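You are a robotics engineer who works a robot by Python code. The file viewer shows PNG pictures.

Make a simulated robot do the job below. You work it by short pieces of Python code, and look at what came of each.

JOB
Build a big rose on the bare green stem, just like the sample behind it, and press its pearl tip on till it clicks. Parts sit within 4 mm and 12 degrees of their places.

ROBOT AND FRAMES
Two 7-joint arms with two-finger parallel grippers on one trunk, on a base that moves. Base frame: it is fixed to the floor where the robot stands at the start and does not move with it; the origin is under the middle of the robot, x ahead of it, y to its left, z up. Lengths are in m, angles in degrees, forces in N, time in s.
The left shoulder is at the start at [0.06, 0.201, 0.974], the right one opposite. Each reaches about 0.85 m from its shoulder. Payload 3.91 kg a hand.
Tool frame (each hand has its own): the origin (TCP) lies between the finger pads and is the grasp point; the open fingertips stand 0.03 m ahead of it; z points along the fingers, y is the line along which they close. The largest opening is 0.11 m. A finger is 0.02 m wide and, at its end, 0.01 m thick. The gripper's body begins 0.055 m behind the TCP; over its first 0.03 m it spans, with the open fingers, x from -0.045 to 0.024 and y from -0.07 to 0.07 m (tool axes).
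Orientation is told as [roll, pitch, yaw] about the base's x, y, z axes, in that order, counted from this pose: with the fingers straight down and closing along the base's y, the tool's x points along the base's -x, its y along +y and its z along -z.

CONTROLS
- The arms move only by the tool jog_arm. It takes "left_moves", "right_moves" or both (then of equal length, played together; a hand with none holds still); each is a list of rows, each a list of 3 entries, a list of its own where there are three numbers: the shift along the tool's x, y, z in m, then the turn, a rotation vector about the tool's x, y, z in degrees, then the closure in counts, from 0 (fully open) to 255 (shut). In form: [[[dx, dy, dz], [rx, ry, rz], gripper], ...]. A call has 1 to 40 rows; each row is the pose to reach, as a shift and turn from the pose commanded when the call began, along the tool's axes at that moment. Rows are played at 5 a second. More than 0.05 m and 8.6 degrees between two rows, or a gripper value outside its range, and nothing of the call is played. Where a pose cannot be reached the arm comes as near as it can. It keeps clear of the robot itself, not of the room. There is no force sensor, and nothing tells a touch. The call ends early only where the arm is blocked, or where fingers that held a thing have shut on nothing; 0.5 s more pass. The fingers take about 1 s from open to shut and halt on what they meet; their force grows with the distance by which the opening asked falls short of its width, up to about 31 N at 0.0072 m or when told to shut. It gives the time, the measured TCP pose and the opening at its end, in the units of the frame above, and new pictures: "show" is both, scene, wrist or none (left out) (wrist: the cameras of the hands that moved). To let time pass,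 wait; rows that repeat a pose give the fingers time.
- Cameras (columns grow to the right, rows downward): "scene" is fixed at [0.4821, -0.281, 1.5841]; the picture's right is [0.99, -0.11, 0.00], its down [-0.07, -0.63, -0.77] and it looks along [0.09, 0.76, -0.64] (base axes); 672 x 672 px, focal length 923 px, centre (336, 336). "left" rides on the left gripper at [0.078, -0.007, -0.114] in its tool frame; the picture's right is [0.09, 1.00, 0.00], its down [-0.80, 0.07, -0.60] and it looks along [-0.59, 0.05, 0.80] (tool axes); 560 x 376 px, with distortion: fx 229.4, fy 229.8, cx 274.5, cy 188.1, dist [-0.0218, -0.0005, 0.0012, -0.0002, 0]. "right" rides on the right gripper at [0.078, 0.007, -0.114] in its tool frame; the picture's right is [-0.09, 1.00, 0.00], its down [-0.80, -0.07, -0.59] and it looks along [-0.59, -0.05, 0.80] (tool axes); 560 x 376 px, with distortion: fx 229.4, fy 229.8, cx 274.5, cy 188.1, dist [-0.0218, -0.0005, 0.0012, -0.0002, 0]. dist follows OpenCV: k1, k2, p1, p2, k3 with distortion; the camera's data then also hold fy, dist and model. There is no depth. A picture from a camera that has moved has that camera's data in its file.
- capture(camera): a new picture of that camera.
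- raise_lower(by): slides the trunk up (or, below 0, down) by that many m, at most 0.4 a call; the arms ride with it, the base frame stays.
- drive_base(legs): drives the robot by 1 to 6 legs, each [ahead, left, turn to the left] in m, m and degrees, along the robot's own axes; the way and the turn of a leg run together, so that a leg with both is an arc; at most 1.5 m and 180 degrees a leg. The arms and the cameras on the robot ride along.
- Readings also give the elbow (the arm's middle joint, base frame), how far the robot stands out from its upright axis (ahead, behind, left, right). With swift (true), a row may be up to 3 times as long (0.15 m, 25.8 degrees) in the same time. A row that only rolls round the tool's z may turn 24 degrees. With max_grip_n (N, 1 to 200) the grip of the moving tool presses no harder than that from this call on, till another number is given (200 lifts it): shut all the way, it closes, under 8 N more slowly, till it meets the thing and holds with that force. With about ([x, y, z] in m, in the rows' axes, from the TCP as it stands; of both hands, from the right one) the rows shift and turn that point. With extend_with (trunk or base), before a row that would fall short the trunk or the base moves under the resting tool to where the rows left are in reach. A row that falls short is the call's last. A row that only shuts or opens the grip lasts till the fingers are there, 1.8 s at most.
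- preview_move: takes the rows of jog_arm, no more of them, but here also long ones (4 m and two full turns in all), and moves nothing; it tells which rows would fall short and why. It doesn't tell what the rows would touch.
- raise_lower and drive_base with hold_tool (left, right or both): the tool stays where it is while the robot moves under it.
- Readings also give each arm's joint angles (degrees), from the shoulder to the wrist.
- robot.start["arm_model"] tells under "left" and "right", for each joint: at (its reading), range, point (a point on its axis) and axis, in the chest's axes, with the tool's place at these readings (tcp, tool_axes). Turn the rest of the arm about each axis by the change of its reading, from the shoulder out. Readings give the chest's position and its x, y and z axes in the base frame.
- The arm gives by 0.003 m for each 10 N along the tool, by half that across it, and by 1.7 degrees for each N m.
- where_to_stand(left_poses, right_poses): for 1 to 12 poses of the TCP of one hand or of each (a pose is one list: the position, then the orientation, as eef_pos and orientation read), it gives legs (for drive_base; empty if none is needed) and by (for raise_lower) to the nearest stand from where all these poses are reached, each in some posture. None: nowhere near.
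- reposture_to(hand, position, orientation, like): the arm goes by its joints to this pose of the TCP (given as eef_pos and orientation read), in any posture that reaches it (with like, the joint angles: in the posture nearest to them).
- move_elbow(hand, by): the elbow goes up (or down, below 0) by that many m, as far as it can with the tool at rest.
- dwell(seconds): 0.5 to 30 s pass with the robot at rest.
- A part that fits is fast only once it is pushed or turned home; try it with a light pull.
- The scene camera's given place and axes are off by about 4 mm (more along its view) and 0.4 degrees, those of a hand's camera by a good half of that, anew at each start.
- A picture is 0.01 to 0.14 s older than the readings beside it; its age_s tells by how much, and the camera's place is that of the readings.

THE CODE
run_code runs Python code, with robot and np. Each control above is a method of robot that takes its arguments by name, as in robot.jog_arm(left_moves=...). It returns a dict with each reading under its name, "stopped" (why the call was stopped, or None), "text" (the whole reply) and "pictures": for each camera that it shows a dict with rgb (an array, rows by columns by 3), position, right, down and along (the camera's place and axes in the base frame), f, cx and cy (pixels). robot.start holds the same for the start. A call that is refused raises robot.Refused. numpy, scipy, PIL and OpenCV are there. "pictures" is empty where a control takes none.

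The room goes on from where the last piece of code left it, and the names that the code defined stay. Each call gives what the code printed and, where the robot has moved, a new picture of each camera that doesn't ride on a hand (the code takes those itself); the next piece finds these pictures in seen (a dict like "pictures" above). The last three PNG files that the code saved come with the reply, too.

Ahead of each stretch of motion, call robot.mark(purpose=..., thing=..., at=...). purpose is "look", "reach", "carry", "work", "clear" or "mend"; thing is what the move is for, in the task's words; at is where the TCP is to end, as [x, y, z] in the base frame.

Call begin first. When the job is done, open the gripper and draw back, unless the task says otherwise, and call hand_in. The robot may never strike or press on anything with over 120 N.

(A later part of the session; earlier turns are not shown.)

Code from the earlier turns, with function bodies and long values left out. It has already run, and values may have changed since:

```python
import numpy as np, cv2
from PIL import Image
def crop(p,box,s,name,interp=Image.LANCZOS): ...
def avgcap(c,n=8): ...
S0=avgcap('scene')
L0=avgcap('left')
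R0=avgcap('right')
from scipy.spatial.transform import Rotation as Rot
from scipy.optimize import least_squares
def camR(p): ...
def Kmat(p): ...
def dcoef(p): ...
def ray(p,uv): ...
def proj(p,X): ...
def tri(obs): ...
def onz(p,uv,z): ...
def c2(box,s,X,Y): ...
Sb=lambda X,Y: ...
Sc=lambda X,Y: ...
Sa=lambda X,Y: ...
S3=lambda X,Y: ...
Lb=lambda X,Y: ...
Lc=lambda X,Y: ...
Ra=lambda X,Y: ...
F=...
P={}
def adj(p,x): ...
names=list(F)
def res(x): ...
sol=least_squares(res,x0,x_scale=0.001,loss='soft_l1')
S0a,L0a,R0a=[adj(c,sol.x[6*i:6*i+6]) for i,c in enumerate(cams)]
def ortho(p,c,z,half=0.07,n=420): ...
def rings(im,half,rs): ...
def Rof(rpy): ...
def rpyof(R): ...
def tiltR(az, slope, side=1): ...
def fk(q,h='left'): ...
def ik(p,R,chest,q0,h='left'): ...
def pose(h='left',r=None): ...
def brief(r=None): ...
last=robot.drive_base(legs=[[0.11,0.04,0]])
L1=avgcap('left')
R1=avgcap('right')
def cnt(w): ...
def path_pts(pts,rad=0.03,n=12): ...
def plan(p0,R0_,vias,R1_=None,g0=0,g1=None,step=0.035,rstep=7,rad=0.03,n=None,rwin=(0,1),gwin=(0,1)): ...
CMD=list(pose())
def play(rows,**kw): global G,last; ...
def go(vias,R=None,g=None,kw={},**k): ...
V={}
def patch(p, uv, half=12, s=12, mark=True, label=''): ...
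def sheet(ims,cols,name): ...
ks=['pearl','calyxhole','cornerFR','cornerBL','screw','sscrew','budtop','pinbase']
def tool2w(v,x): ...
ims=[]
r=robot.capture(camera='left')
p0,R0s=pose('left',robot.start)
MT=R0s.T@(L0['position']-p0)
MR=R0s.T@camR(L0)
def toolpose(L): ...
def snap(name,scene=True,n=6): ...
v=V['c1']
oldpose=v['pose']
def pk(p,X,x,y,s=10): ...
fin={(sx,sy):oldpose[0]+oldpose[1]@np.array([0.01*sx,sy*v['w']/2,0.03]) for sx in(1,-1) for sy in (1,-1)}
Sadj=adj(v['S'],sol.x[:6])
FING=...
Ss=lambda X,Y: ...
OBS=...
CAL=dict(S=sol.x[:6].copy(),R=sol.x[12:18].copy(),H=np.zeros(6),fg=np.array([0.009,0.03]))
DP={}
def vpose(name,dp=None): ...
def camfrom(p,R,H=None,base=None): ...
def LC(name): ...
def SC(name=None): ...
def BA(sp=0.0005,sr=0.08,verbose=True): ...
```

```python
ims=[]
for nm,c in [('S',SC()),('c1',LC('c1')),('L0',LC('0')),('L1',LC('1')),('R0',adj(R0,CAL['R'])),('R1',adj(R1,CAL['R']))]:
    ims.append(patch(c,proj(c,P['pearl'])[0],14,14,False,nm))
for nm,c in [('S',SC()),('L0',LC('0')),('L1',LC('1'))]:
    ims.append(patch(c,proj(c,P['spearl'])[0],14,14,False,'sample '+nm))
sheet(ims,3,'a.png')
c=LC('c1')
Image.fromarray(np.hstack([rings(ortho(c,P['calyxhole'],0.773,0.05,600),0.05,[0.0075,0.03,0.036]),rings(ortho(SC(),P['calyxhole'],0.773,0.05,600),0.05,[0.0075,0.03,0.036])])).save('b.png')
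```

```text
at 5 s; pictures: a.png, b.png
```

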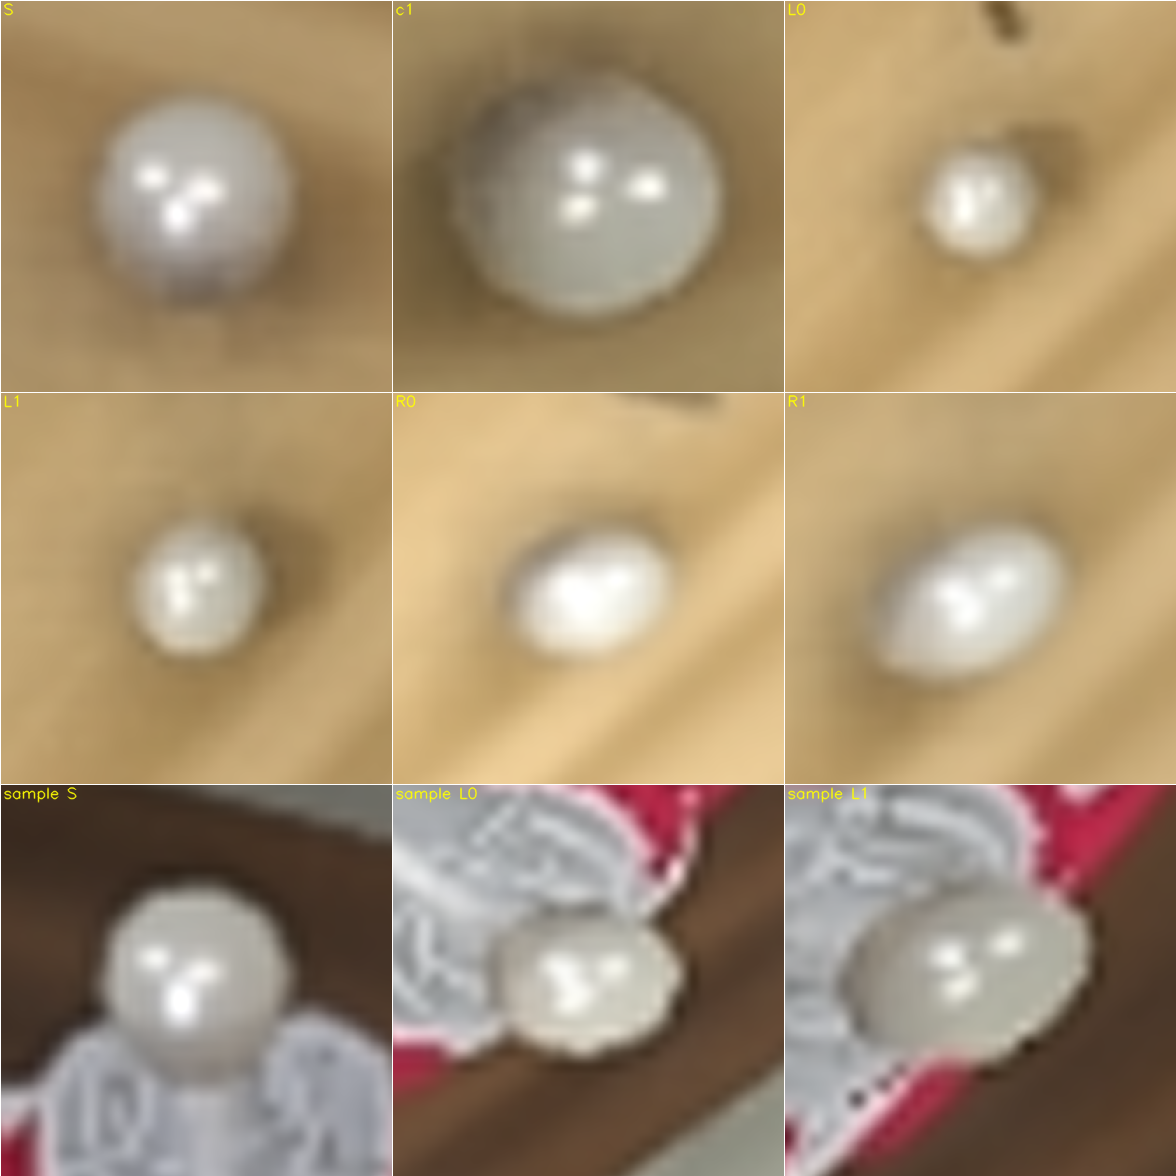

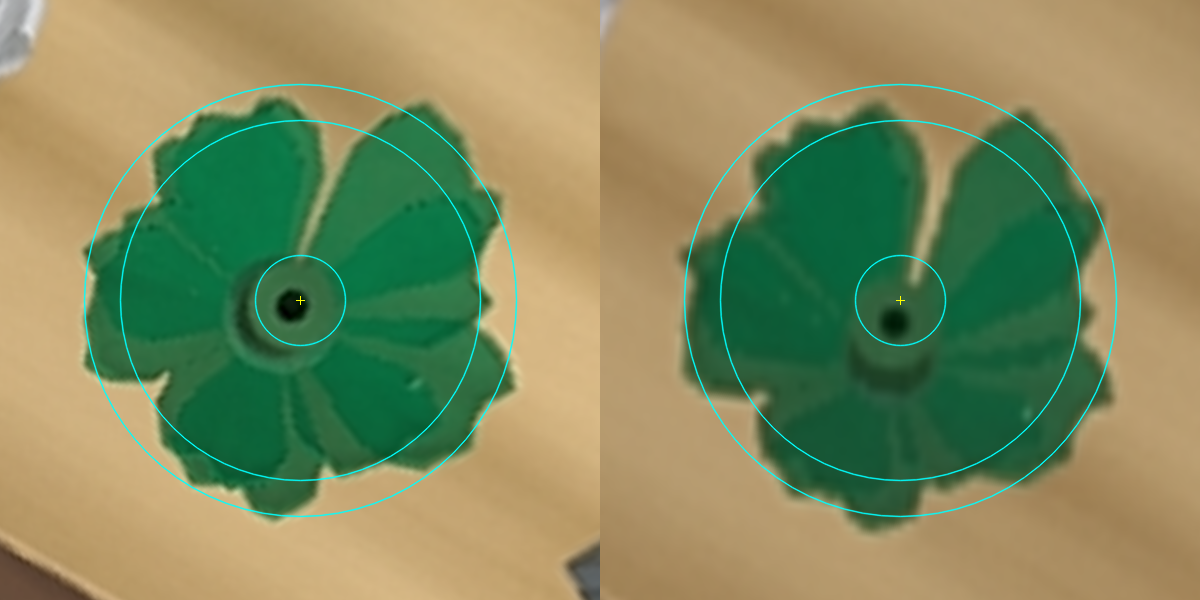

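```python
CMD[0]=V['c1']['pose'][0].copy()   # from here on, count commands from the settled pose
tgt=np.r_[P['calyxhole'][:2],0.7935]
robot.mark(purpose='reach',thing='green calyx',at=tgt.round(4).tolist())
go([tgt],step=0.02)
v=snap('c2'); c=LC('c2')
crop(v['L'],(150,50,410,230),5,'a.png',Image.BICUBIC)
ks=['pearl','calyxhole','cornerFR','budhole']
sheet([patch(c,proj(c,P[k])[0],15,10,label=k) for k in ks],4,'b.png')
crop(v['S'],(230,410,400,560),6,'c.png',Image.BICUBIC)
```

```text
t 6.4 stopped None L [0.5399, 0.387, 0.7956] [0.0, -0.1, 32.1] w 0.0848 q [12.1, 30.0, -9.1, 104.6, -22.2, 40.8, 28.5] chest [0.1117, 0.0399, 0.9728]
   meas-cmd mm [-0.9 -0.8  2.1] deg [ 0.05 -0.08  0.1 ]
c2 settled [0.54   0.3878 0.7951] [ 0.15  0.03 31.99] - cmd [-0.7 -0.1  1.6]
at 6 s; pictures: scene, a.png, b.png, c.png
```

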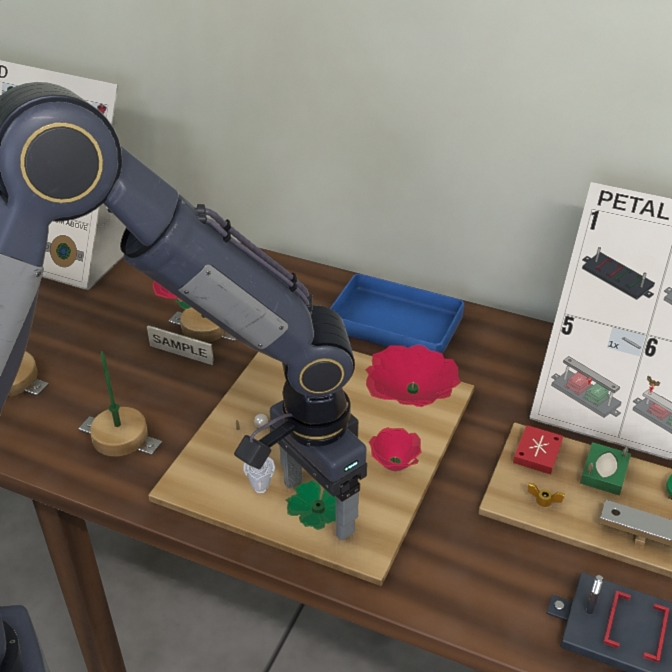

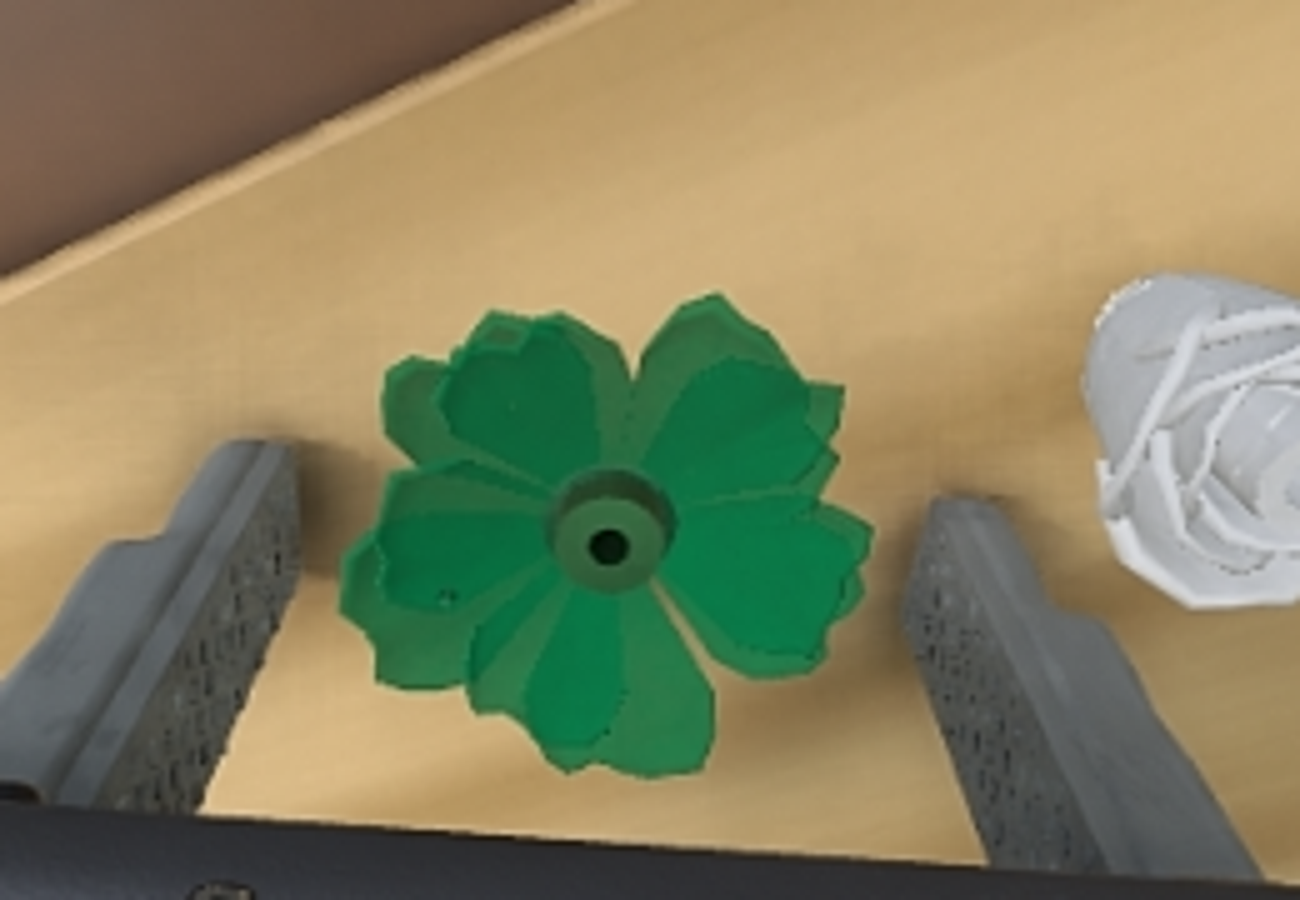

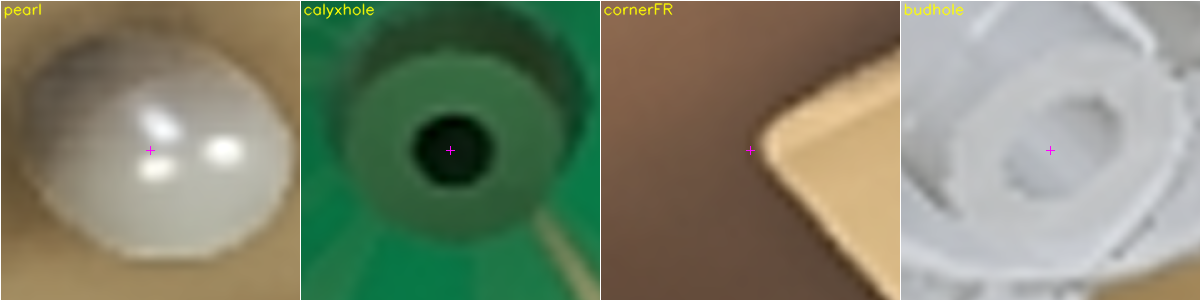

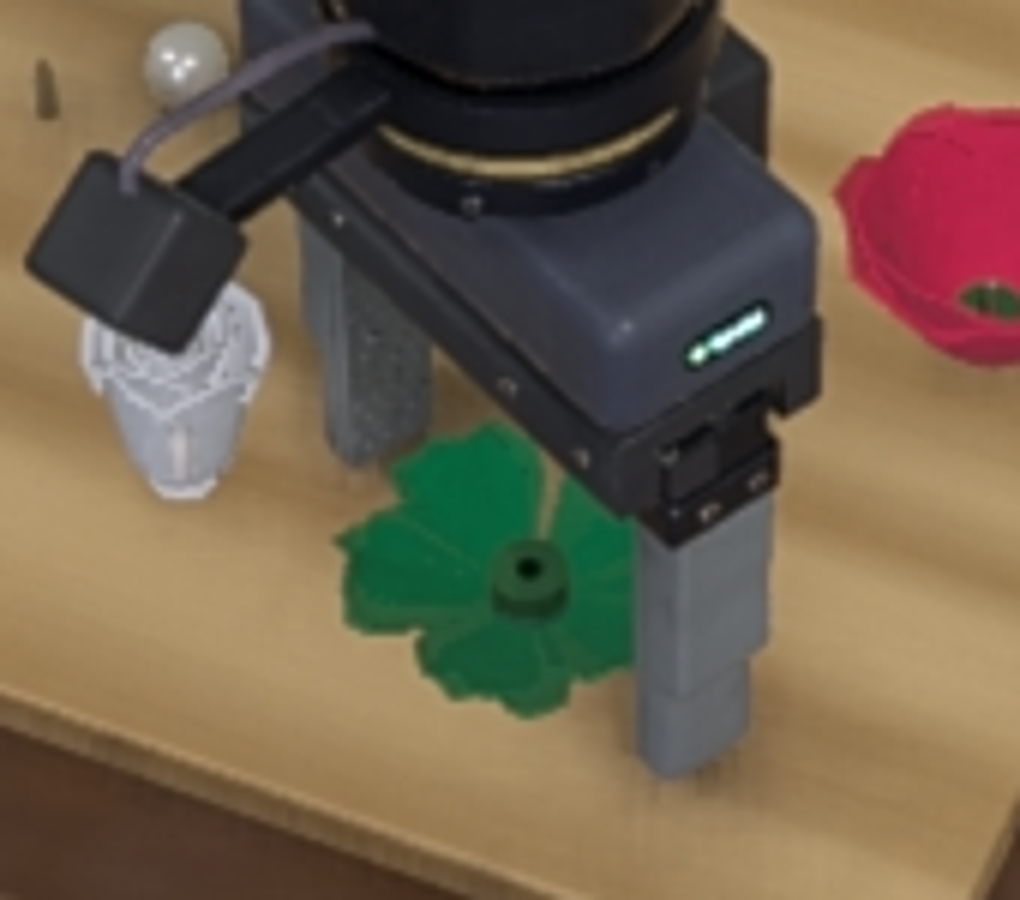

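```python
for k,xy in dict(pearl=(157,146),calyxhole=(453,150),cornerFR=(764,156),budhole=(1061,148)).items(): OBS.append((k,'c2',pk(c,P[k],*xy)))
play([[[0,0,0.0015],[0,0,0],int(cnt(0.08))],[[0,0,0.0015],[0,0,0],255]],max_grip_n=10)
v=snap('c3'); c=LC('c3')
crop(v['L'],(150,50,410,230),5,'a.png',Image.BICUBIC)
crop(v['S'],(230,410,400,560),6,'c.png',Image.BICUBIC)
```

```text
t 8.3 stopped None L [0.5396, 0.3869, 0.7949] [-0.1, 0.0, 32.1] w 0.0669 q [12.2, 30.2, -9.1, 104.6, -22.1, 40.6, 28.4] chest [0.1116, 0.0397, 0.9728]
   meas-cmd mm [-1.2 -0.9  2.9] deg [-0.08 -0.05  0.1 ]
c3 settled [0.5404 0.3874 0.794 ] [ 0.06  0.04 31.96] - cmd [-0.3 -0.5  2. ]
at 8 s; pictures: scene, a.png, c.png
```

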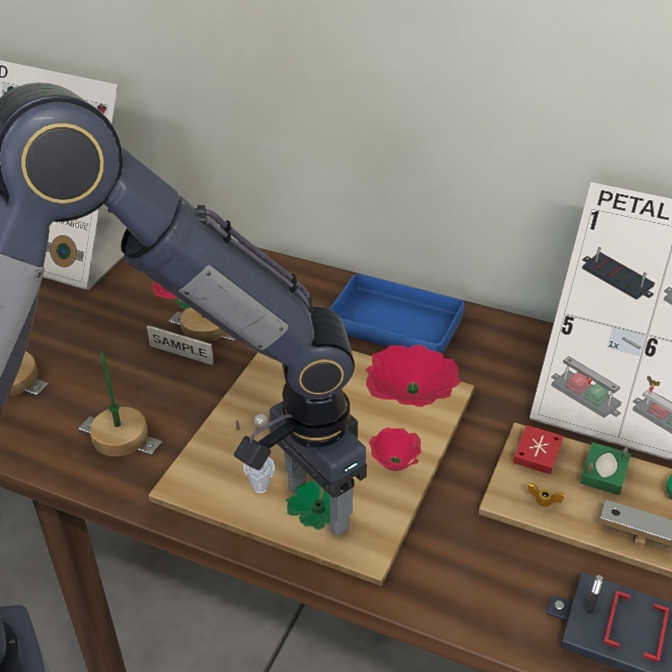

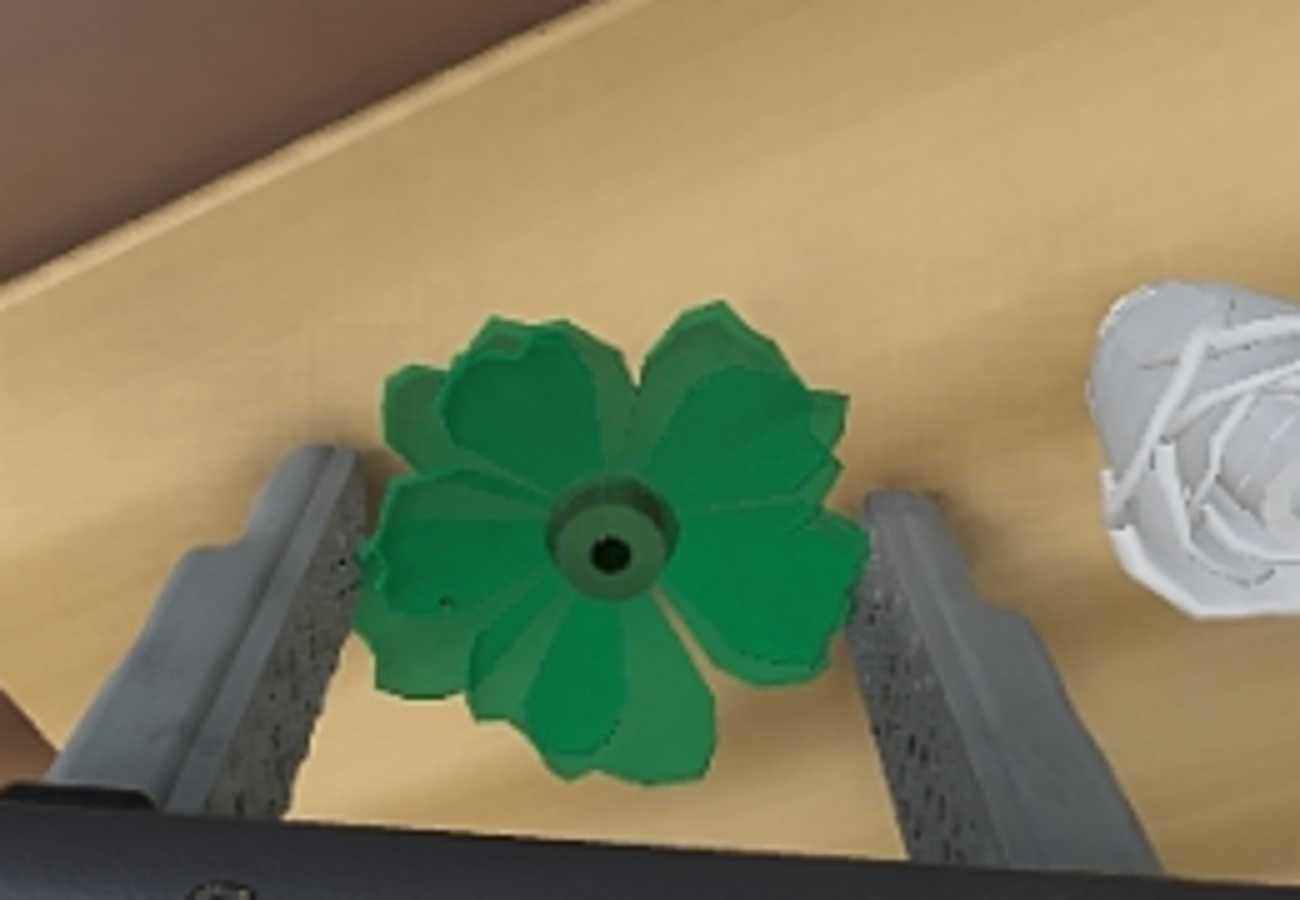

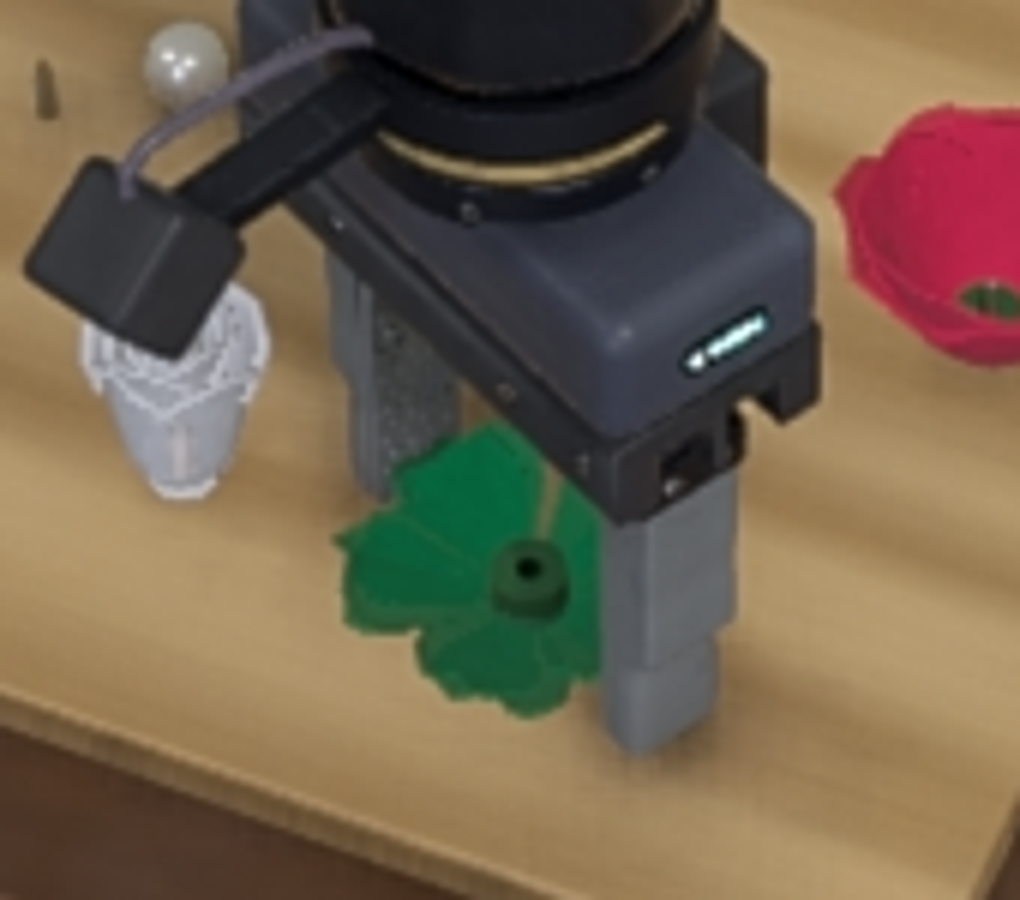

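```python
def az(a): return np.array([np.cos(np.radians(a)),np.sin(np.radians(a)),0])
Z=np.array([0,0,1.])
ST=P['stemtip']
tgt=ST+az(15)*0.032+Z*(0.0336+0.02)
robot.mark(purpose='carry',thing='green calyx',at=[round(ST[0],4),round(ST[1],4),0.841])
p=CMD[0]
go([np.r_[p[:2],0.935],tgt],rad=0.09)
v=snap('c4'); c=LC('c4')
crop(v['L'],(0,0,560,376),2,'b.png',Image.BICUBIC)
crop(v['L'],(170,30,380,220),5,'a.png',Image.BICUBIC)
crop(v['S'],(50,270,200,460),6,'c.png',Image.BICUBIC)
```

```text
t 11.9 stopped None L [0.3366, 0.5507, 0.9444] [-0.1, 0.0, 32.1] w 0.0669 q [27.5, -3.8, -24.9, 105.7, -15.3, 62.4, -15.3] chest [0.1082, 0.0394, 0.9733]
   meas-cmd mm [-3.1  0.4  0.4] deg [-0.08 -0.05  0.1 ]
c4 settled [0.3392 0.5503 0.9425] [ 0.08  0.05 31.99] - cmd [-0.6 -0.  -1.5]
at 12 s; pictures: scene, b.png, a.png, c.png
```

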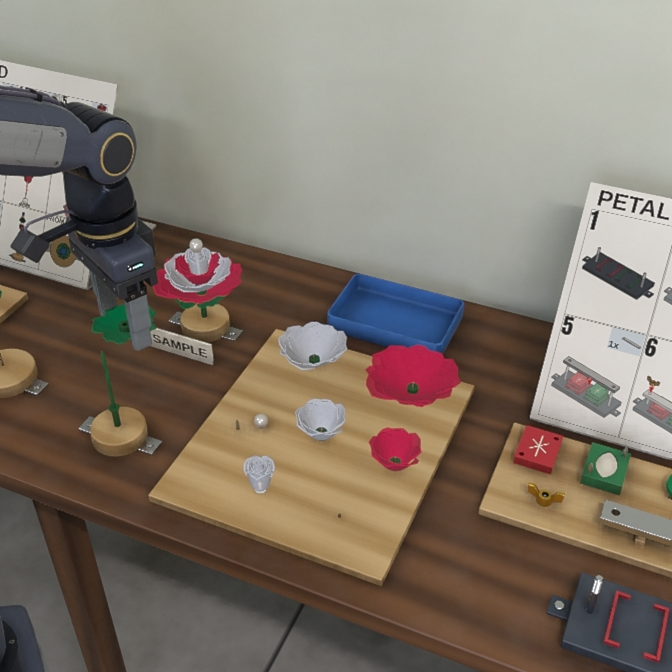

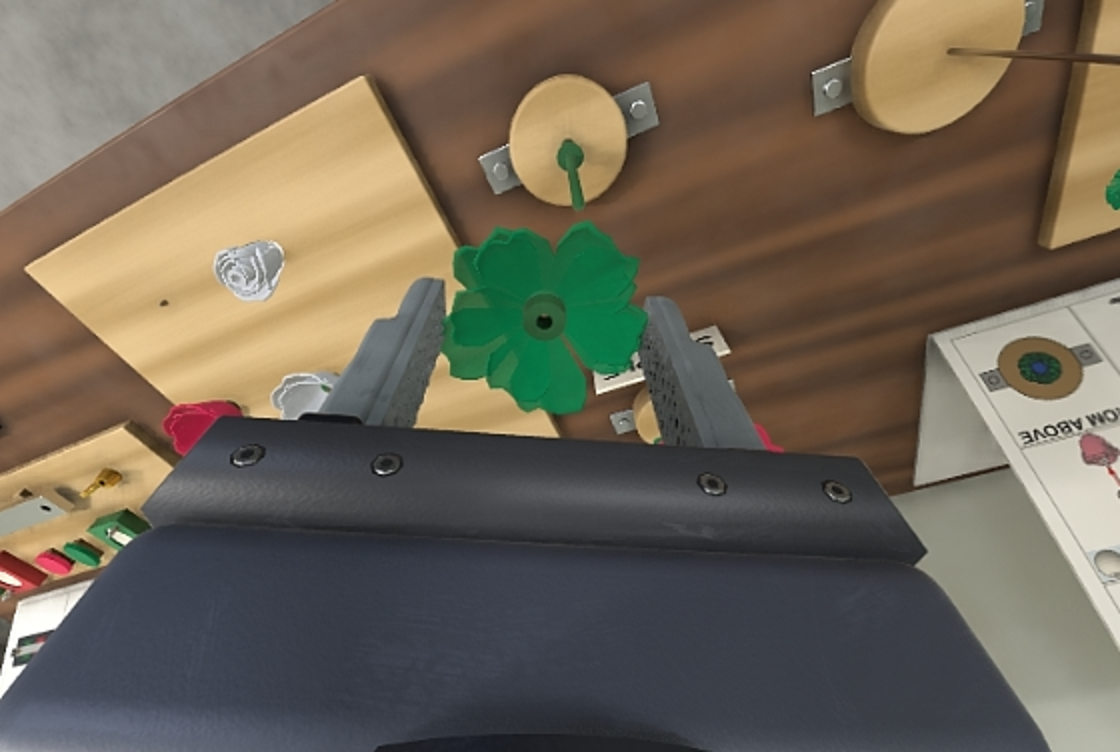

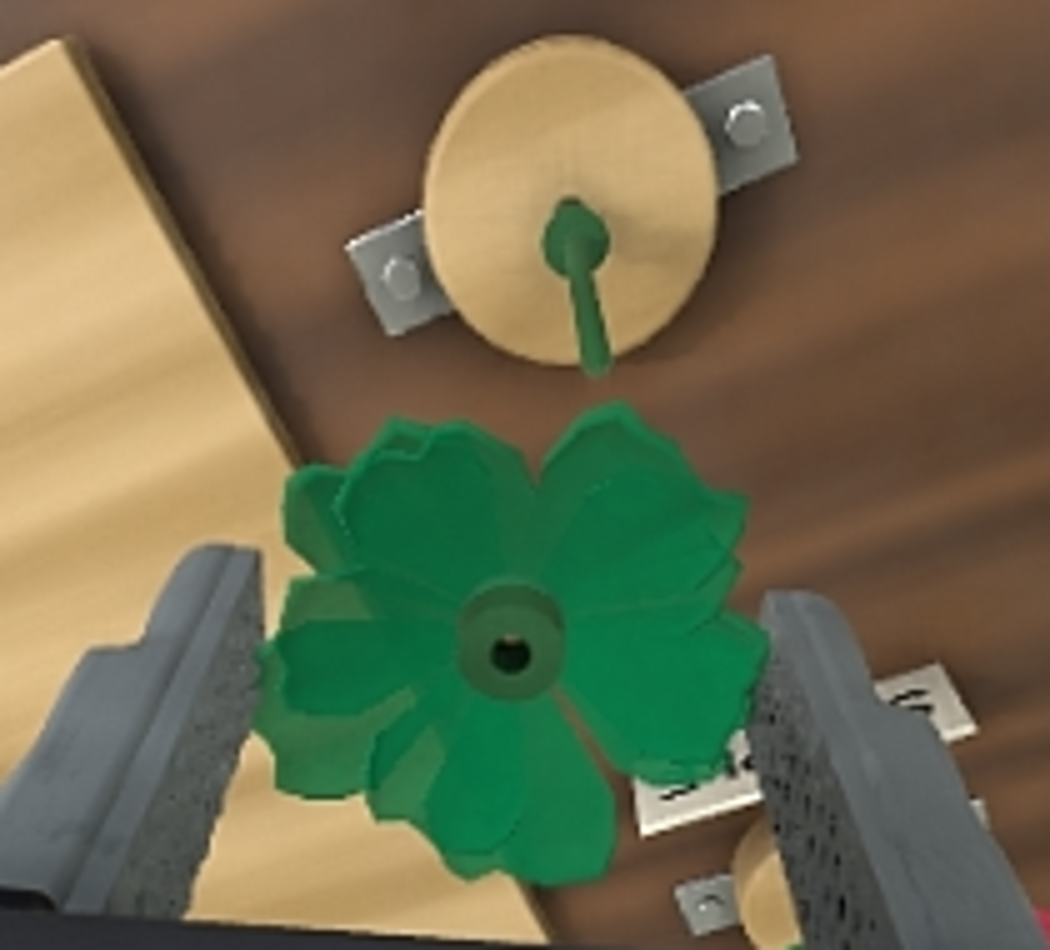

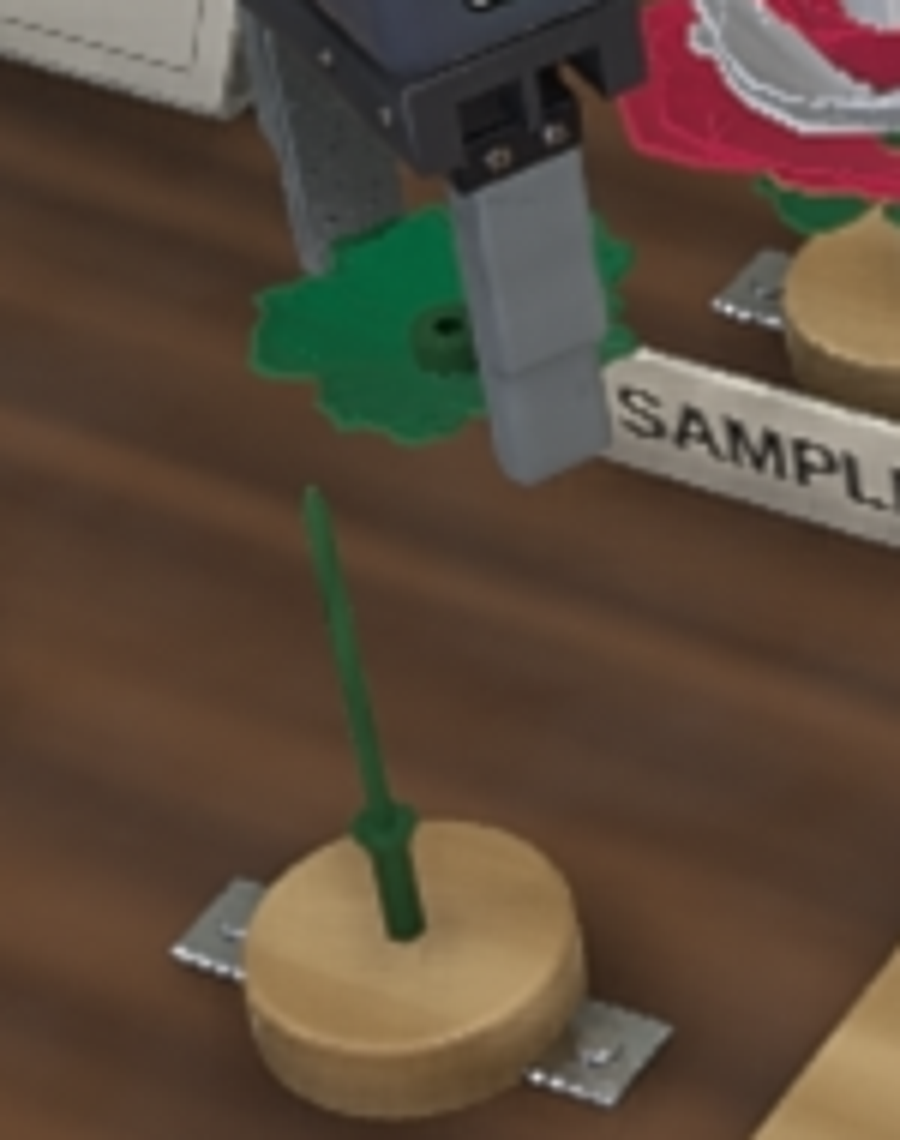

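```python
ks=['tabA','tabB','tabC','tabD','stemtip','collar','cornerFL','cornerFR','budhole']
hole_t=vpose('c3')[1].T@(P['calyxhole']-vpose('c3')[0]); print(hole_t)
Hw=vpose('c4')[0]+vpose('c4')[1]@hole_t
cs=SC('c4')
fw=lambda nm,sx,sy:vpose(nm)[0]+vpose(nm)[1]@np.array([CAL['fg'][0]*sx,sy*V[nm]['w']/2,CAL['fg'][1]])
sheet([patch(c,proj(c,P[k])[0],15,10,label=k) for k in ks]+[patch(c,proj(c,Hw)[0],15,10,label='hole'),patch(cs,proj(cs,Hw)[0],15,10,label='hole S'),patch(cs,proj(cs,P['stemtip'])[0],15,10,label='tip S')],4,'a.png')
```

```text
[-0.0006  0.0002  0.0254]
at 12 s; pictures: a.png
```

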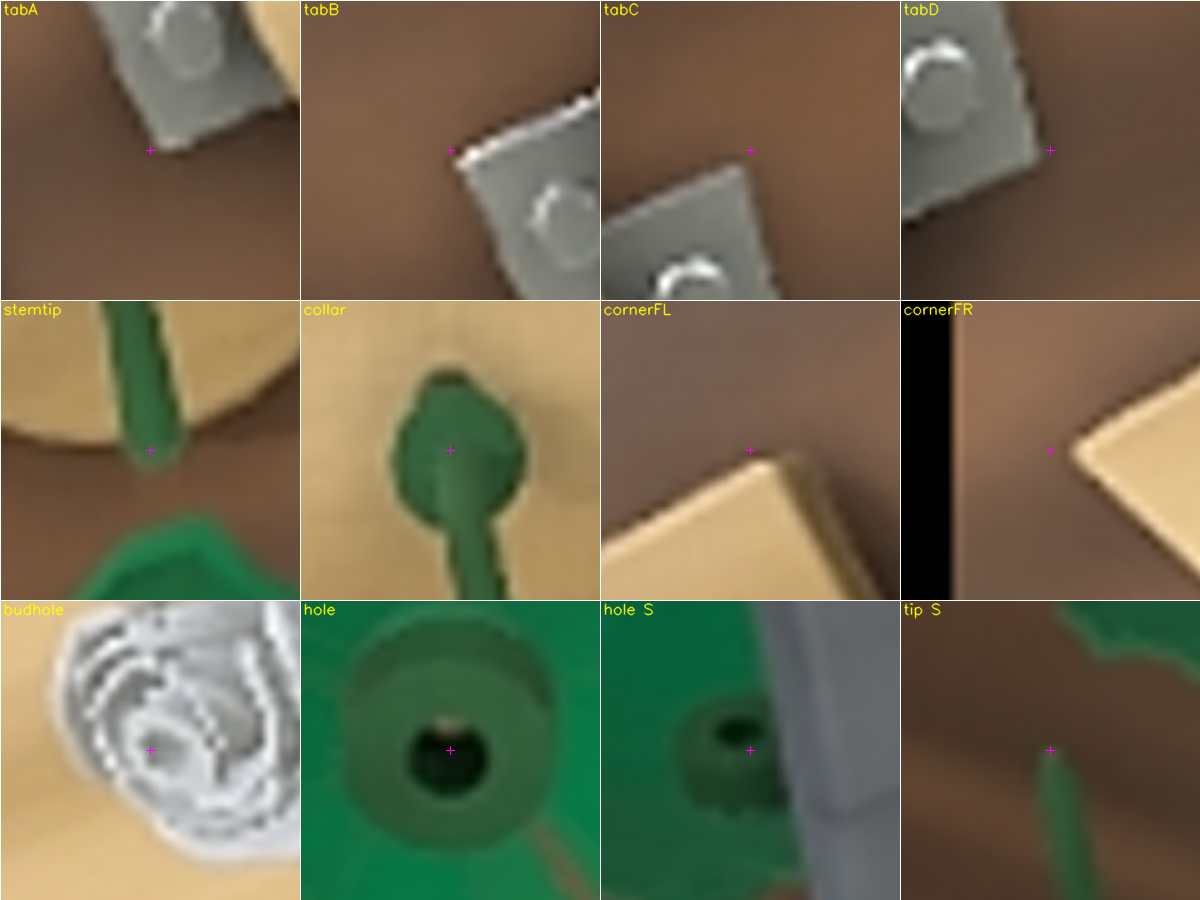

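```python
for k,xy in dict(tabA=(163,154),tabB=(454,162),tabC=(742,163),tabD=(1040,160),stemtip=(154,455),collar=(460,459),cornerFL=(770,456),cornerFR=(1069,454),budhole=(161,750)).items(): OBS.append((k,'c4',pk(c,P[k],*xy)))
OBS=[o for o in OBS if not(o[0]=='stemtip' and o[1] in('S','0')) and not (o[0]=='cornerFL' and o[1]=='S')]
OBS+=[('stemtip','S',pk(cs,P['stemtip'],1051,753)),('stemtip','0',Lb(434,353)),('h4','c4',pk(c,Hw,448,758)),('h4','S',pk(cs,Hw,738,732))]
P['h4']=Hw
La=lambda X,Y:c2((170,30),5,X,Y)
FING+=[('c4','L',1,-1,La(261,549)),('c4','L',1,1,La(766,590)),('c4','S',1,1,c2((50,270),6,321,278))]
BA(sp=0.001,sr=0.1)
print((P['h4']-P['stemtip'])*1000, vpose('c4')[1].T@(P['h4']-vpose('c4')[0]))
```

```text
0 rms 0.16 []
1 rms 0.19 []
c1 rms 0.19 []
c2 rms 0.1 []
c4 rms 0.25 []
S rms 0.21 []
R rms 0.19 []
cost 28.55926821208412
{'S': array([-2.6, -5.6, -3. , -2.4,  2.3, -7.7]), 'R': array([ 0.6,  3.6, -3.6, -3.5, -1.7,  1. ]), 'H': array([-1.6,  1.6,  3.4, -2.3,  2.1, -0.9]), 'fg': array([ 9.8, 28.5])}
{'0': array([ 0.1,  1.1,  0.2,  0.7, -0.3,  0.5]), '1': array([ 0.2, -0.1, -0.1, -0.2, -0.3, -0.3]), 'c1': array([-0. ,  0. , -0.4, -0.9, -0.2,  0.9]), 'c2': array([ 0.2, -0.4, -0.1, -0.1, -0. , -1.1]), 'c4': array([-0.5, -0.5,  1.5, -0.1,  0.9,  0.5])}
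bigred [0.6821 0.566  0.7678]
budhole [0.4774 0.4256 0.8058]
calyxhole [0.5408 0.3878 0.7687]
collar [0.3088 0.5428 0.7998]
cornerBL [0.5163 0.7159 0.7601]
cornerFL [0.3487 0.433  0.76  ]
cornerFR [0.5965 0.287  0.7601]
h4 [0.339  0.5502 0.92  ]
midwhite [0.5621 0.6386 0.7692]
pearl [0.4843 0.529  0.7685]
pinbase [0.4556 0.5263 0.7599]
smallred [0.6377 0.4419 0.7703]
smallwhite [0.5566 0.5012 0.7703]
spearl [0.4177 0.7478 0.8883]
stemtip [0.3089 0.5428 0.8888]
tabA [0.3615 0.526  0.7514]
tabB [0.3491 0.5056 0.7513]
tabC [0.2568 0.5609 0.7514]
tabD [0.2685 0.5811 0.7514]
[30.09    7.4047 31.138 ] [-0.0005  0.0001  0.024 ]
at 12 s; pictures: none, as the robot has not moved
```

```python
d=P['stemtip']-P['h4']+Z*(0.0086+0.003); p=CMD[0]
go([p+d+Z*0.01,p+d],step=0.015,rad=0.01)
v=snap('c5'); c=LC('c5'); cs=SC('c5')
hole_t=vpose('c4')[1].T@(P['h4']-vpose('c4')[0])
def gray(im): return cv2.cvtColor(im,cv2.COLOR_RGB2GRAY).astype(np.float32)
def ncc_shift(big,tm):
    m=cv2.matchTemplate(big,tm,cv2.TM_CCOEFF_NORMED); j,i=np.unravel_index(m.argmax(),m.shape)
    if min(i,j)==0 or i==m.shape[1]-1 or j==m.shape[0]-1: return None,0
    A=m[j-1:j+2,i-1:i+2].astype(float); g=np.array([A[1,2]-A[1,0],A[2,1]-A[0,1]])/2
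    xy=(A[2,2]+A[0,0]-A[0,2]-A[2,0])/4; H=np.array([[A[1,2]-2*A[1,1]+A[1,0],xy],[xy,A[2,1]-2*A[1,1]+A[0,1]]])
    s=np.clip(-np.linalg.solve(H-1e-9*np.eye(2),g),-1,1)
    return np.array([i,j])+s-(np.array(m.shape[::-1])-1)/2,m[j,i]
def track(cr,cn,X,half=0.009,srch=0.006,res=0.00025):
    n1=int(round(2*half/res))+1; n2=int(round(2*(half+srch)/res))+1
    for cc in (cr,cn):
        u=proj(cc,X+np.array([[-1,-1,0],[1,-1,0],[1,1,0],[-1,1,0]])*half)
        if (X-cc['position'])@cc['along']<0.03 or u.min()<2 or u[:,0].max()>cc['rgb'].shape[1]-2 or u[:,1].max()>cc['rgb'].shape[0]-2: return None,0
    s,q=ncc_shift(gray(ortho(cn,X,X[2],half+srch,n2)),gray(ortho(cr,X,X[2],half,n1)))
    if s is None: return None,0
    return proj(cn,X+np.array([s[0],-s[1],0])*res)[0],q
def trackS(a,b,uva,uvb,half=9,srch=5):
    s,q=ncc_shift(gray(patch(b,uvb,half+srch,4,False))[1:-1,1:-1],gray(patch(a,uva,half,4,False))[1:-1,1:-1])
    return (None,0) if s is None else (np.array(uvb)+s/4,q)
c4=LC('c4')
LM=[('c4',P[k]) for k in ['tabA','tabB','tabC','tabD','cornerFL','cornerFR']]
LM+=[('c4',onz(c4,np.array(uv)/2,z)) for uv,z in [((500,171),0.7525),((638,110),0.7525),((832,90),0.7525),((811,72),0.7514),((813,118),0.7514),((1052,248),0.76),((164,303),0.761)]]
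def locate(name,ref=None,tp=[],extra=[],qmin=0.93,sp=0.0015,sr=0.08):
    # landmarks in the hand camera + tool-fixed points tp in the scene camera (tracked from view ref)
    cn=LC(name); ob=[]; so=list(extra)
    for r,X in LM:
        uv,q=track(LC(r),cn,X)
        if q>qmin: ob.append((X,uv))
    for t in tp:
        w=lambda n:proj(SC(),vpose(n)[0]+vpose(n)[1]@t)[0]
        uv,q=trackS(V[ref]['S'],V[name]['S'],w(ref),w(name),half=6)
        if q>0.9: so.append((np.array(t),uv))
    def f(d):
        p,R=vpose(name,d); cc=camfrom(p,R); r=list(d[:3]/sp)+list(d[3:]/np.radians(sr))
        for X,uv in ob: r+=list((proj(cc,X)[0]-uv)/0.2)
        for t,uv in so: r+=list((proj(SC(),p+R@t)[0]-uv)/0.25)
        return np.array(r)
    s=least_squares(f,np.zeros(6),x_scale=0.001,loss='soft_l1'); DP[name]=s.x
    C=np.linalg.inv(s.jac.T@s.jac)
    print(name,'n',len(ob),len(so),'d',(s.x*1000).round(2),'sd',(np.sqrt(np.diag(C))[:3]*1000).round(2),'rms',np.sqrt((s.fun[6:]**2).mean()).round(2) if len(s.fun)>6 else None,'true-cmd',((vpose(name)[0]-V[name]['cmd'][0])*1000).round(1))
    return vpose(name)
def toolpt(name,uv,axis,val):
    p,R=vpose(name); o,d=ray(SC(),uv); o=R.T@(o-p); d=R.T@d; return o+d*(val-o[axis])/d[axis]
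TP=[toolpt('c4',(135,268),1,-0.06),toolpt('c4',(104,279),0,0.02),toolpt('c4',(114,289.5),0,0.02)]; print(TP)
p,R=locate('c5','c4',TP+[hole_t]); Hw=p+R@hole_t; print((Hw-P['stemtip'])*1000)
sheet([patch(c,proj(LC('c5'),Hw)[0],15,10,label='hole'),patch(cs,proj(cs,Hw)[0],15,10,label='hole S')],2,'b.png')
crop(v['L'],(170,30,480,220),4,'a.png',Image.BICUBIC)
```

```text
t 13.1 stopped None L [0.3081, 0.5423, 0.9231] [-0.1, 0.0, 32.1] w 0.0669 q [29.3, -6.1, -27.3, 111.6, -16.0, 57.7, -18.2] chest [0.1082, 0.0395, 0.9733]
   meas-cmd mm [-1.6 -0.6 -1.3] deg [-0.08 -0.05  0.1 ]
c5 settled [0.3077 0.543  0.9233] [ 0.05  0.05 31.97] - cmd [-1.9  0.  -1.2]
[array([ 0.0024, -0.06  , -0.0892]), array([ 0.02  , -0.0171, -0.059 ]), array([ 0.02  , -0.0384, -0.0576])]
c5 n 8 2 d [ 1.3  -0.08  0.28 -0.71  0.66 -0.26] sd [0.21 0.18 0.16] rms 0.83 true-cmd [-0.6 -0.  -0.9]
[ 0.4463  0.4289 10.686 ]
at 13 s; pictures: scene, b.png, a.png
```

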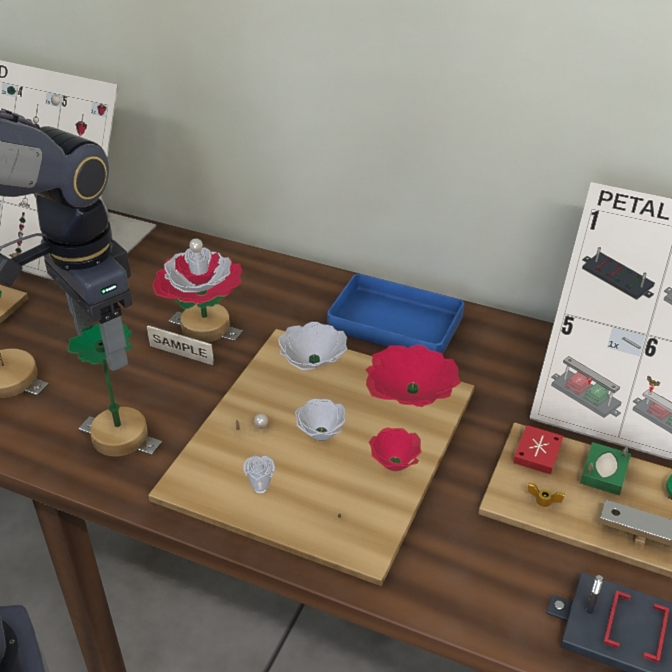

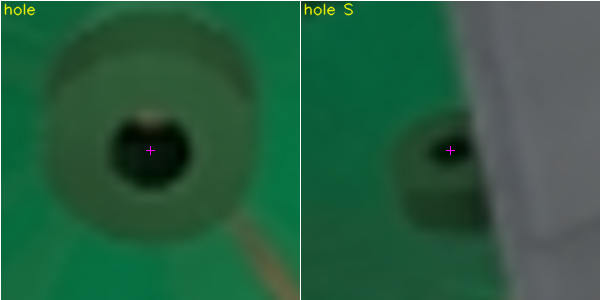

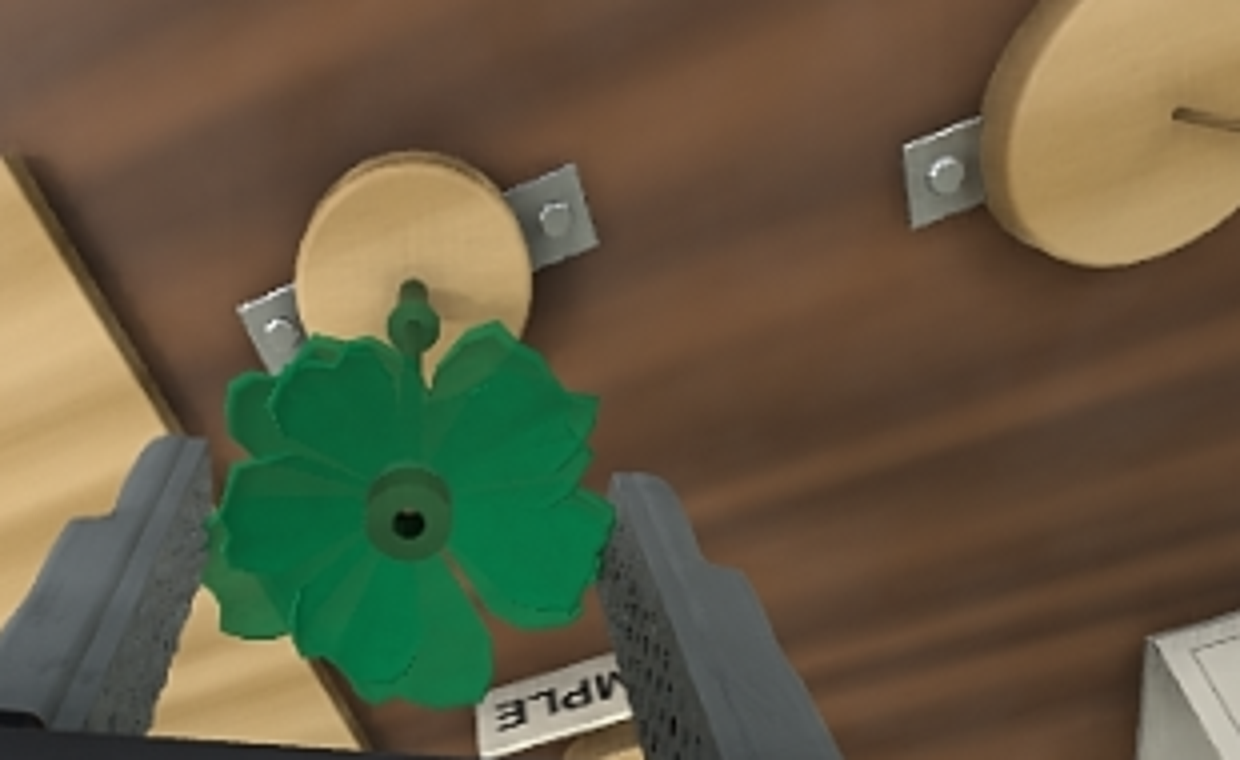

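```python
p=CMD[0]+[-0.0004,-0.0004,0]
go([p-Z*0.002,p-Z*0.016],step=0.005,rad=0.001)
v=snap('c6'); p,R=locate('c6','c5',TP); c=LC('c6'); cs=SC('c6'); Hw=p+R@hole_t; print((Hw-P['stemtip'])*1000)
sheet([patch(c,proj(c,Hw)[0],60,5,label='hole'),patch(cs,proj(cs,Hw)[0],30,10,label='hole S')],2,'b.png')
```

```text
t 14.5 stopped None L [0.3073, 0.5413, 0.9081] [-0.1, 0.0, 32.1] w 0.0669 q [29.7, -4.3, -28.2, 112.9, -15.3, 54.6, -19.0] chest [0.1082, 0.0394, 0.9733]
   meas-cmd mm [-2.  -1.2 -0.3] deg [-0.08 -0.05  0.1 ]
c6 settled [0.3077 0.543  0.9077] [ 0.02  0.1  32.04] - cmd [-1.5  0.5 -0.7]
c6 n 7 1 d [ 0.94 -0.72  0.65  0.18 -0.08 -0.18] sd [0.16 0.17 0.17] rms 0.54 true-cmd [-0.6 -0.2 -0.1]
[ 0.0882 -0.1318 -4.5156]
at 15 s; pictures: scene, b.png
```

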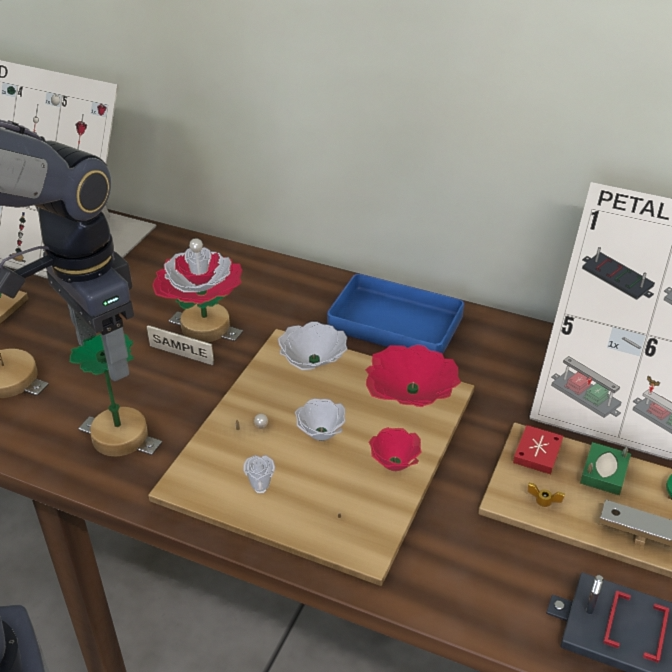

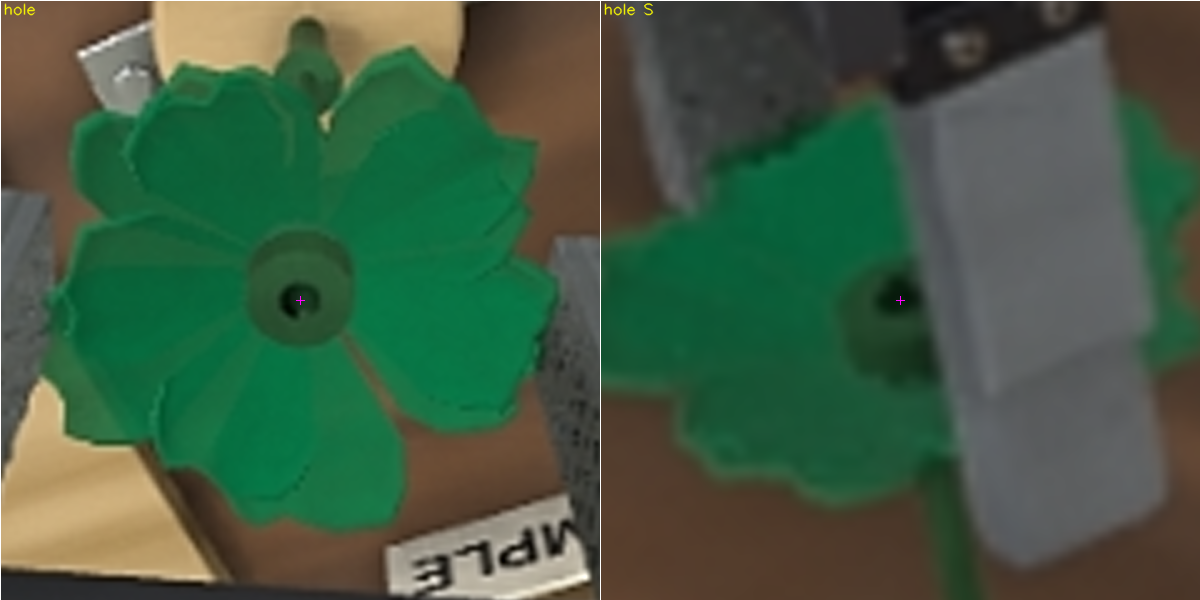

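```python
CST=CMD[0].copy()
go([np.r_[CMD[0][:2],0.8375]],step=0.016)
v=snap('c7'); p,R=locate('c7','c6',TP); c=LC('c7'); cs=SC('c7'); Hw=p+R@hole_t; print(Hw,(Hw-P['stemtip'])*1000)
ims=[patch(c,proj(c,Hw)[0],60,5,label='hole'),patch(cs,proj(cs,Hw)[0],50,6,label='hole S')]
if not last['stopped']:
    robot.mark(purpose='clear',thing='green calyx',at=[round(CMD[0][0],4),round(CMD[0][1],4),0.94])
    play([[[0,0,0],[0,0,0],int(cnt(0.085))]])
    v=snap('c8'); p,R=locate('c8','c7',TP); c=LC('c8'); cs=SC('c8')
    ims+=[patch(c,proj(c,Hw)[0],60,5,label='hole'),patch(cs,proj(cs,Hw)[0],50,6,label='hole S')]
sheet(ims,2,'b.png')
```

```text
t 16.1 stopped None L [0.3068, 0.5422, 0.8385] [0.0, 0.0, 32.1] w 0.0669 q [32.7, 5.8, -31.0, 117.6, -9.2, 39.7, -25.0] chest [0.1083, 0.0396, 0.9733]
   meas-cmd mm [-2.5 -0.3  1. ] deg [0.  0.  0.1]
c7 settled [0.3087 0.5421 0.8373] [ 0.23 -0.06 32.01] - cmd [-0.6 -0.4 -0.2]
c7 n 5 1 d [-0.04 -0.11  0.89 -1.51  0.46  1.28] sd [0.13 0.2  0.18] rms 0.73 true-cmd [-0.6 -0.5  0.7]
[0.309  0.5424 0.8142] [  0.0893  -0.3764 -74.6275]
t 16.9 stopped None L [0.3069, 0.5419, 0.8379] [0.0, 0.0, 32.1] w 0.0857 q [32.7, 5.7, -31.0, 117.6, -9.3, 39.8, -24.9] chest [0.1083, 0.0394, 0.9733]
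   meas-cmd mm [-2.4 -0.6  0.4] deg [0.  0.  0.1]
c8 settled [0.3084 0.5415 0.8378] [ 0.22 -0.01 31.98] - cmd [-0.8 -1.   0.3]
c8 n 5 2 d [-0.03 -0.3   0.81 -0.58  0.95  1.25] sd [0.12 0.14 0.16] rms 0.65 true-cmd [-0.8 -1.3  1.1]
at 17 s; pictures: scene, b.png
```

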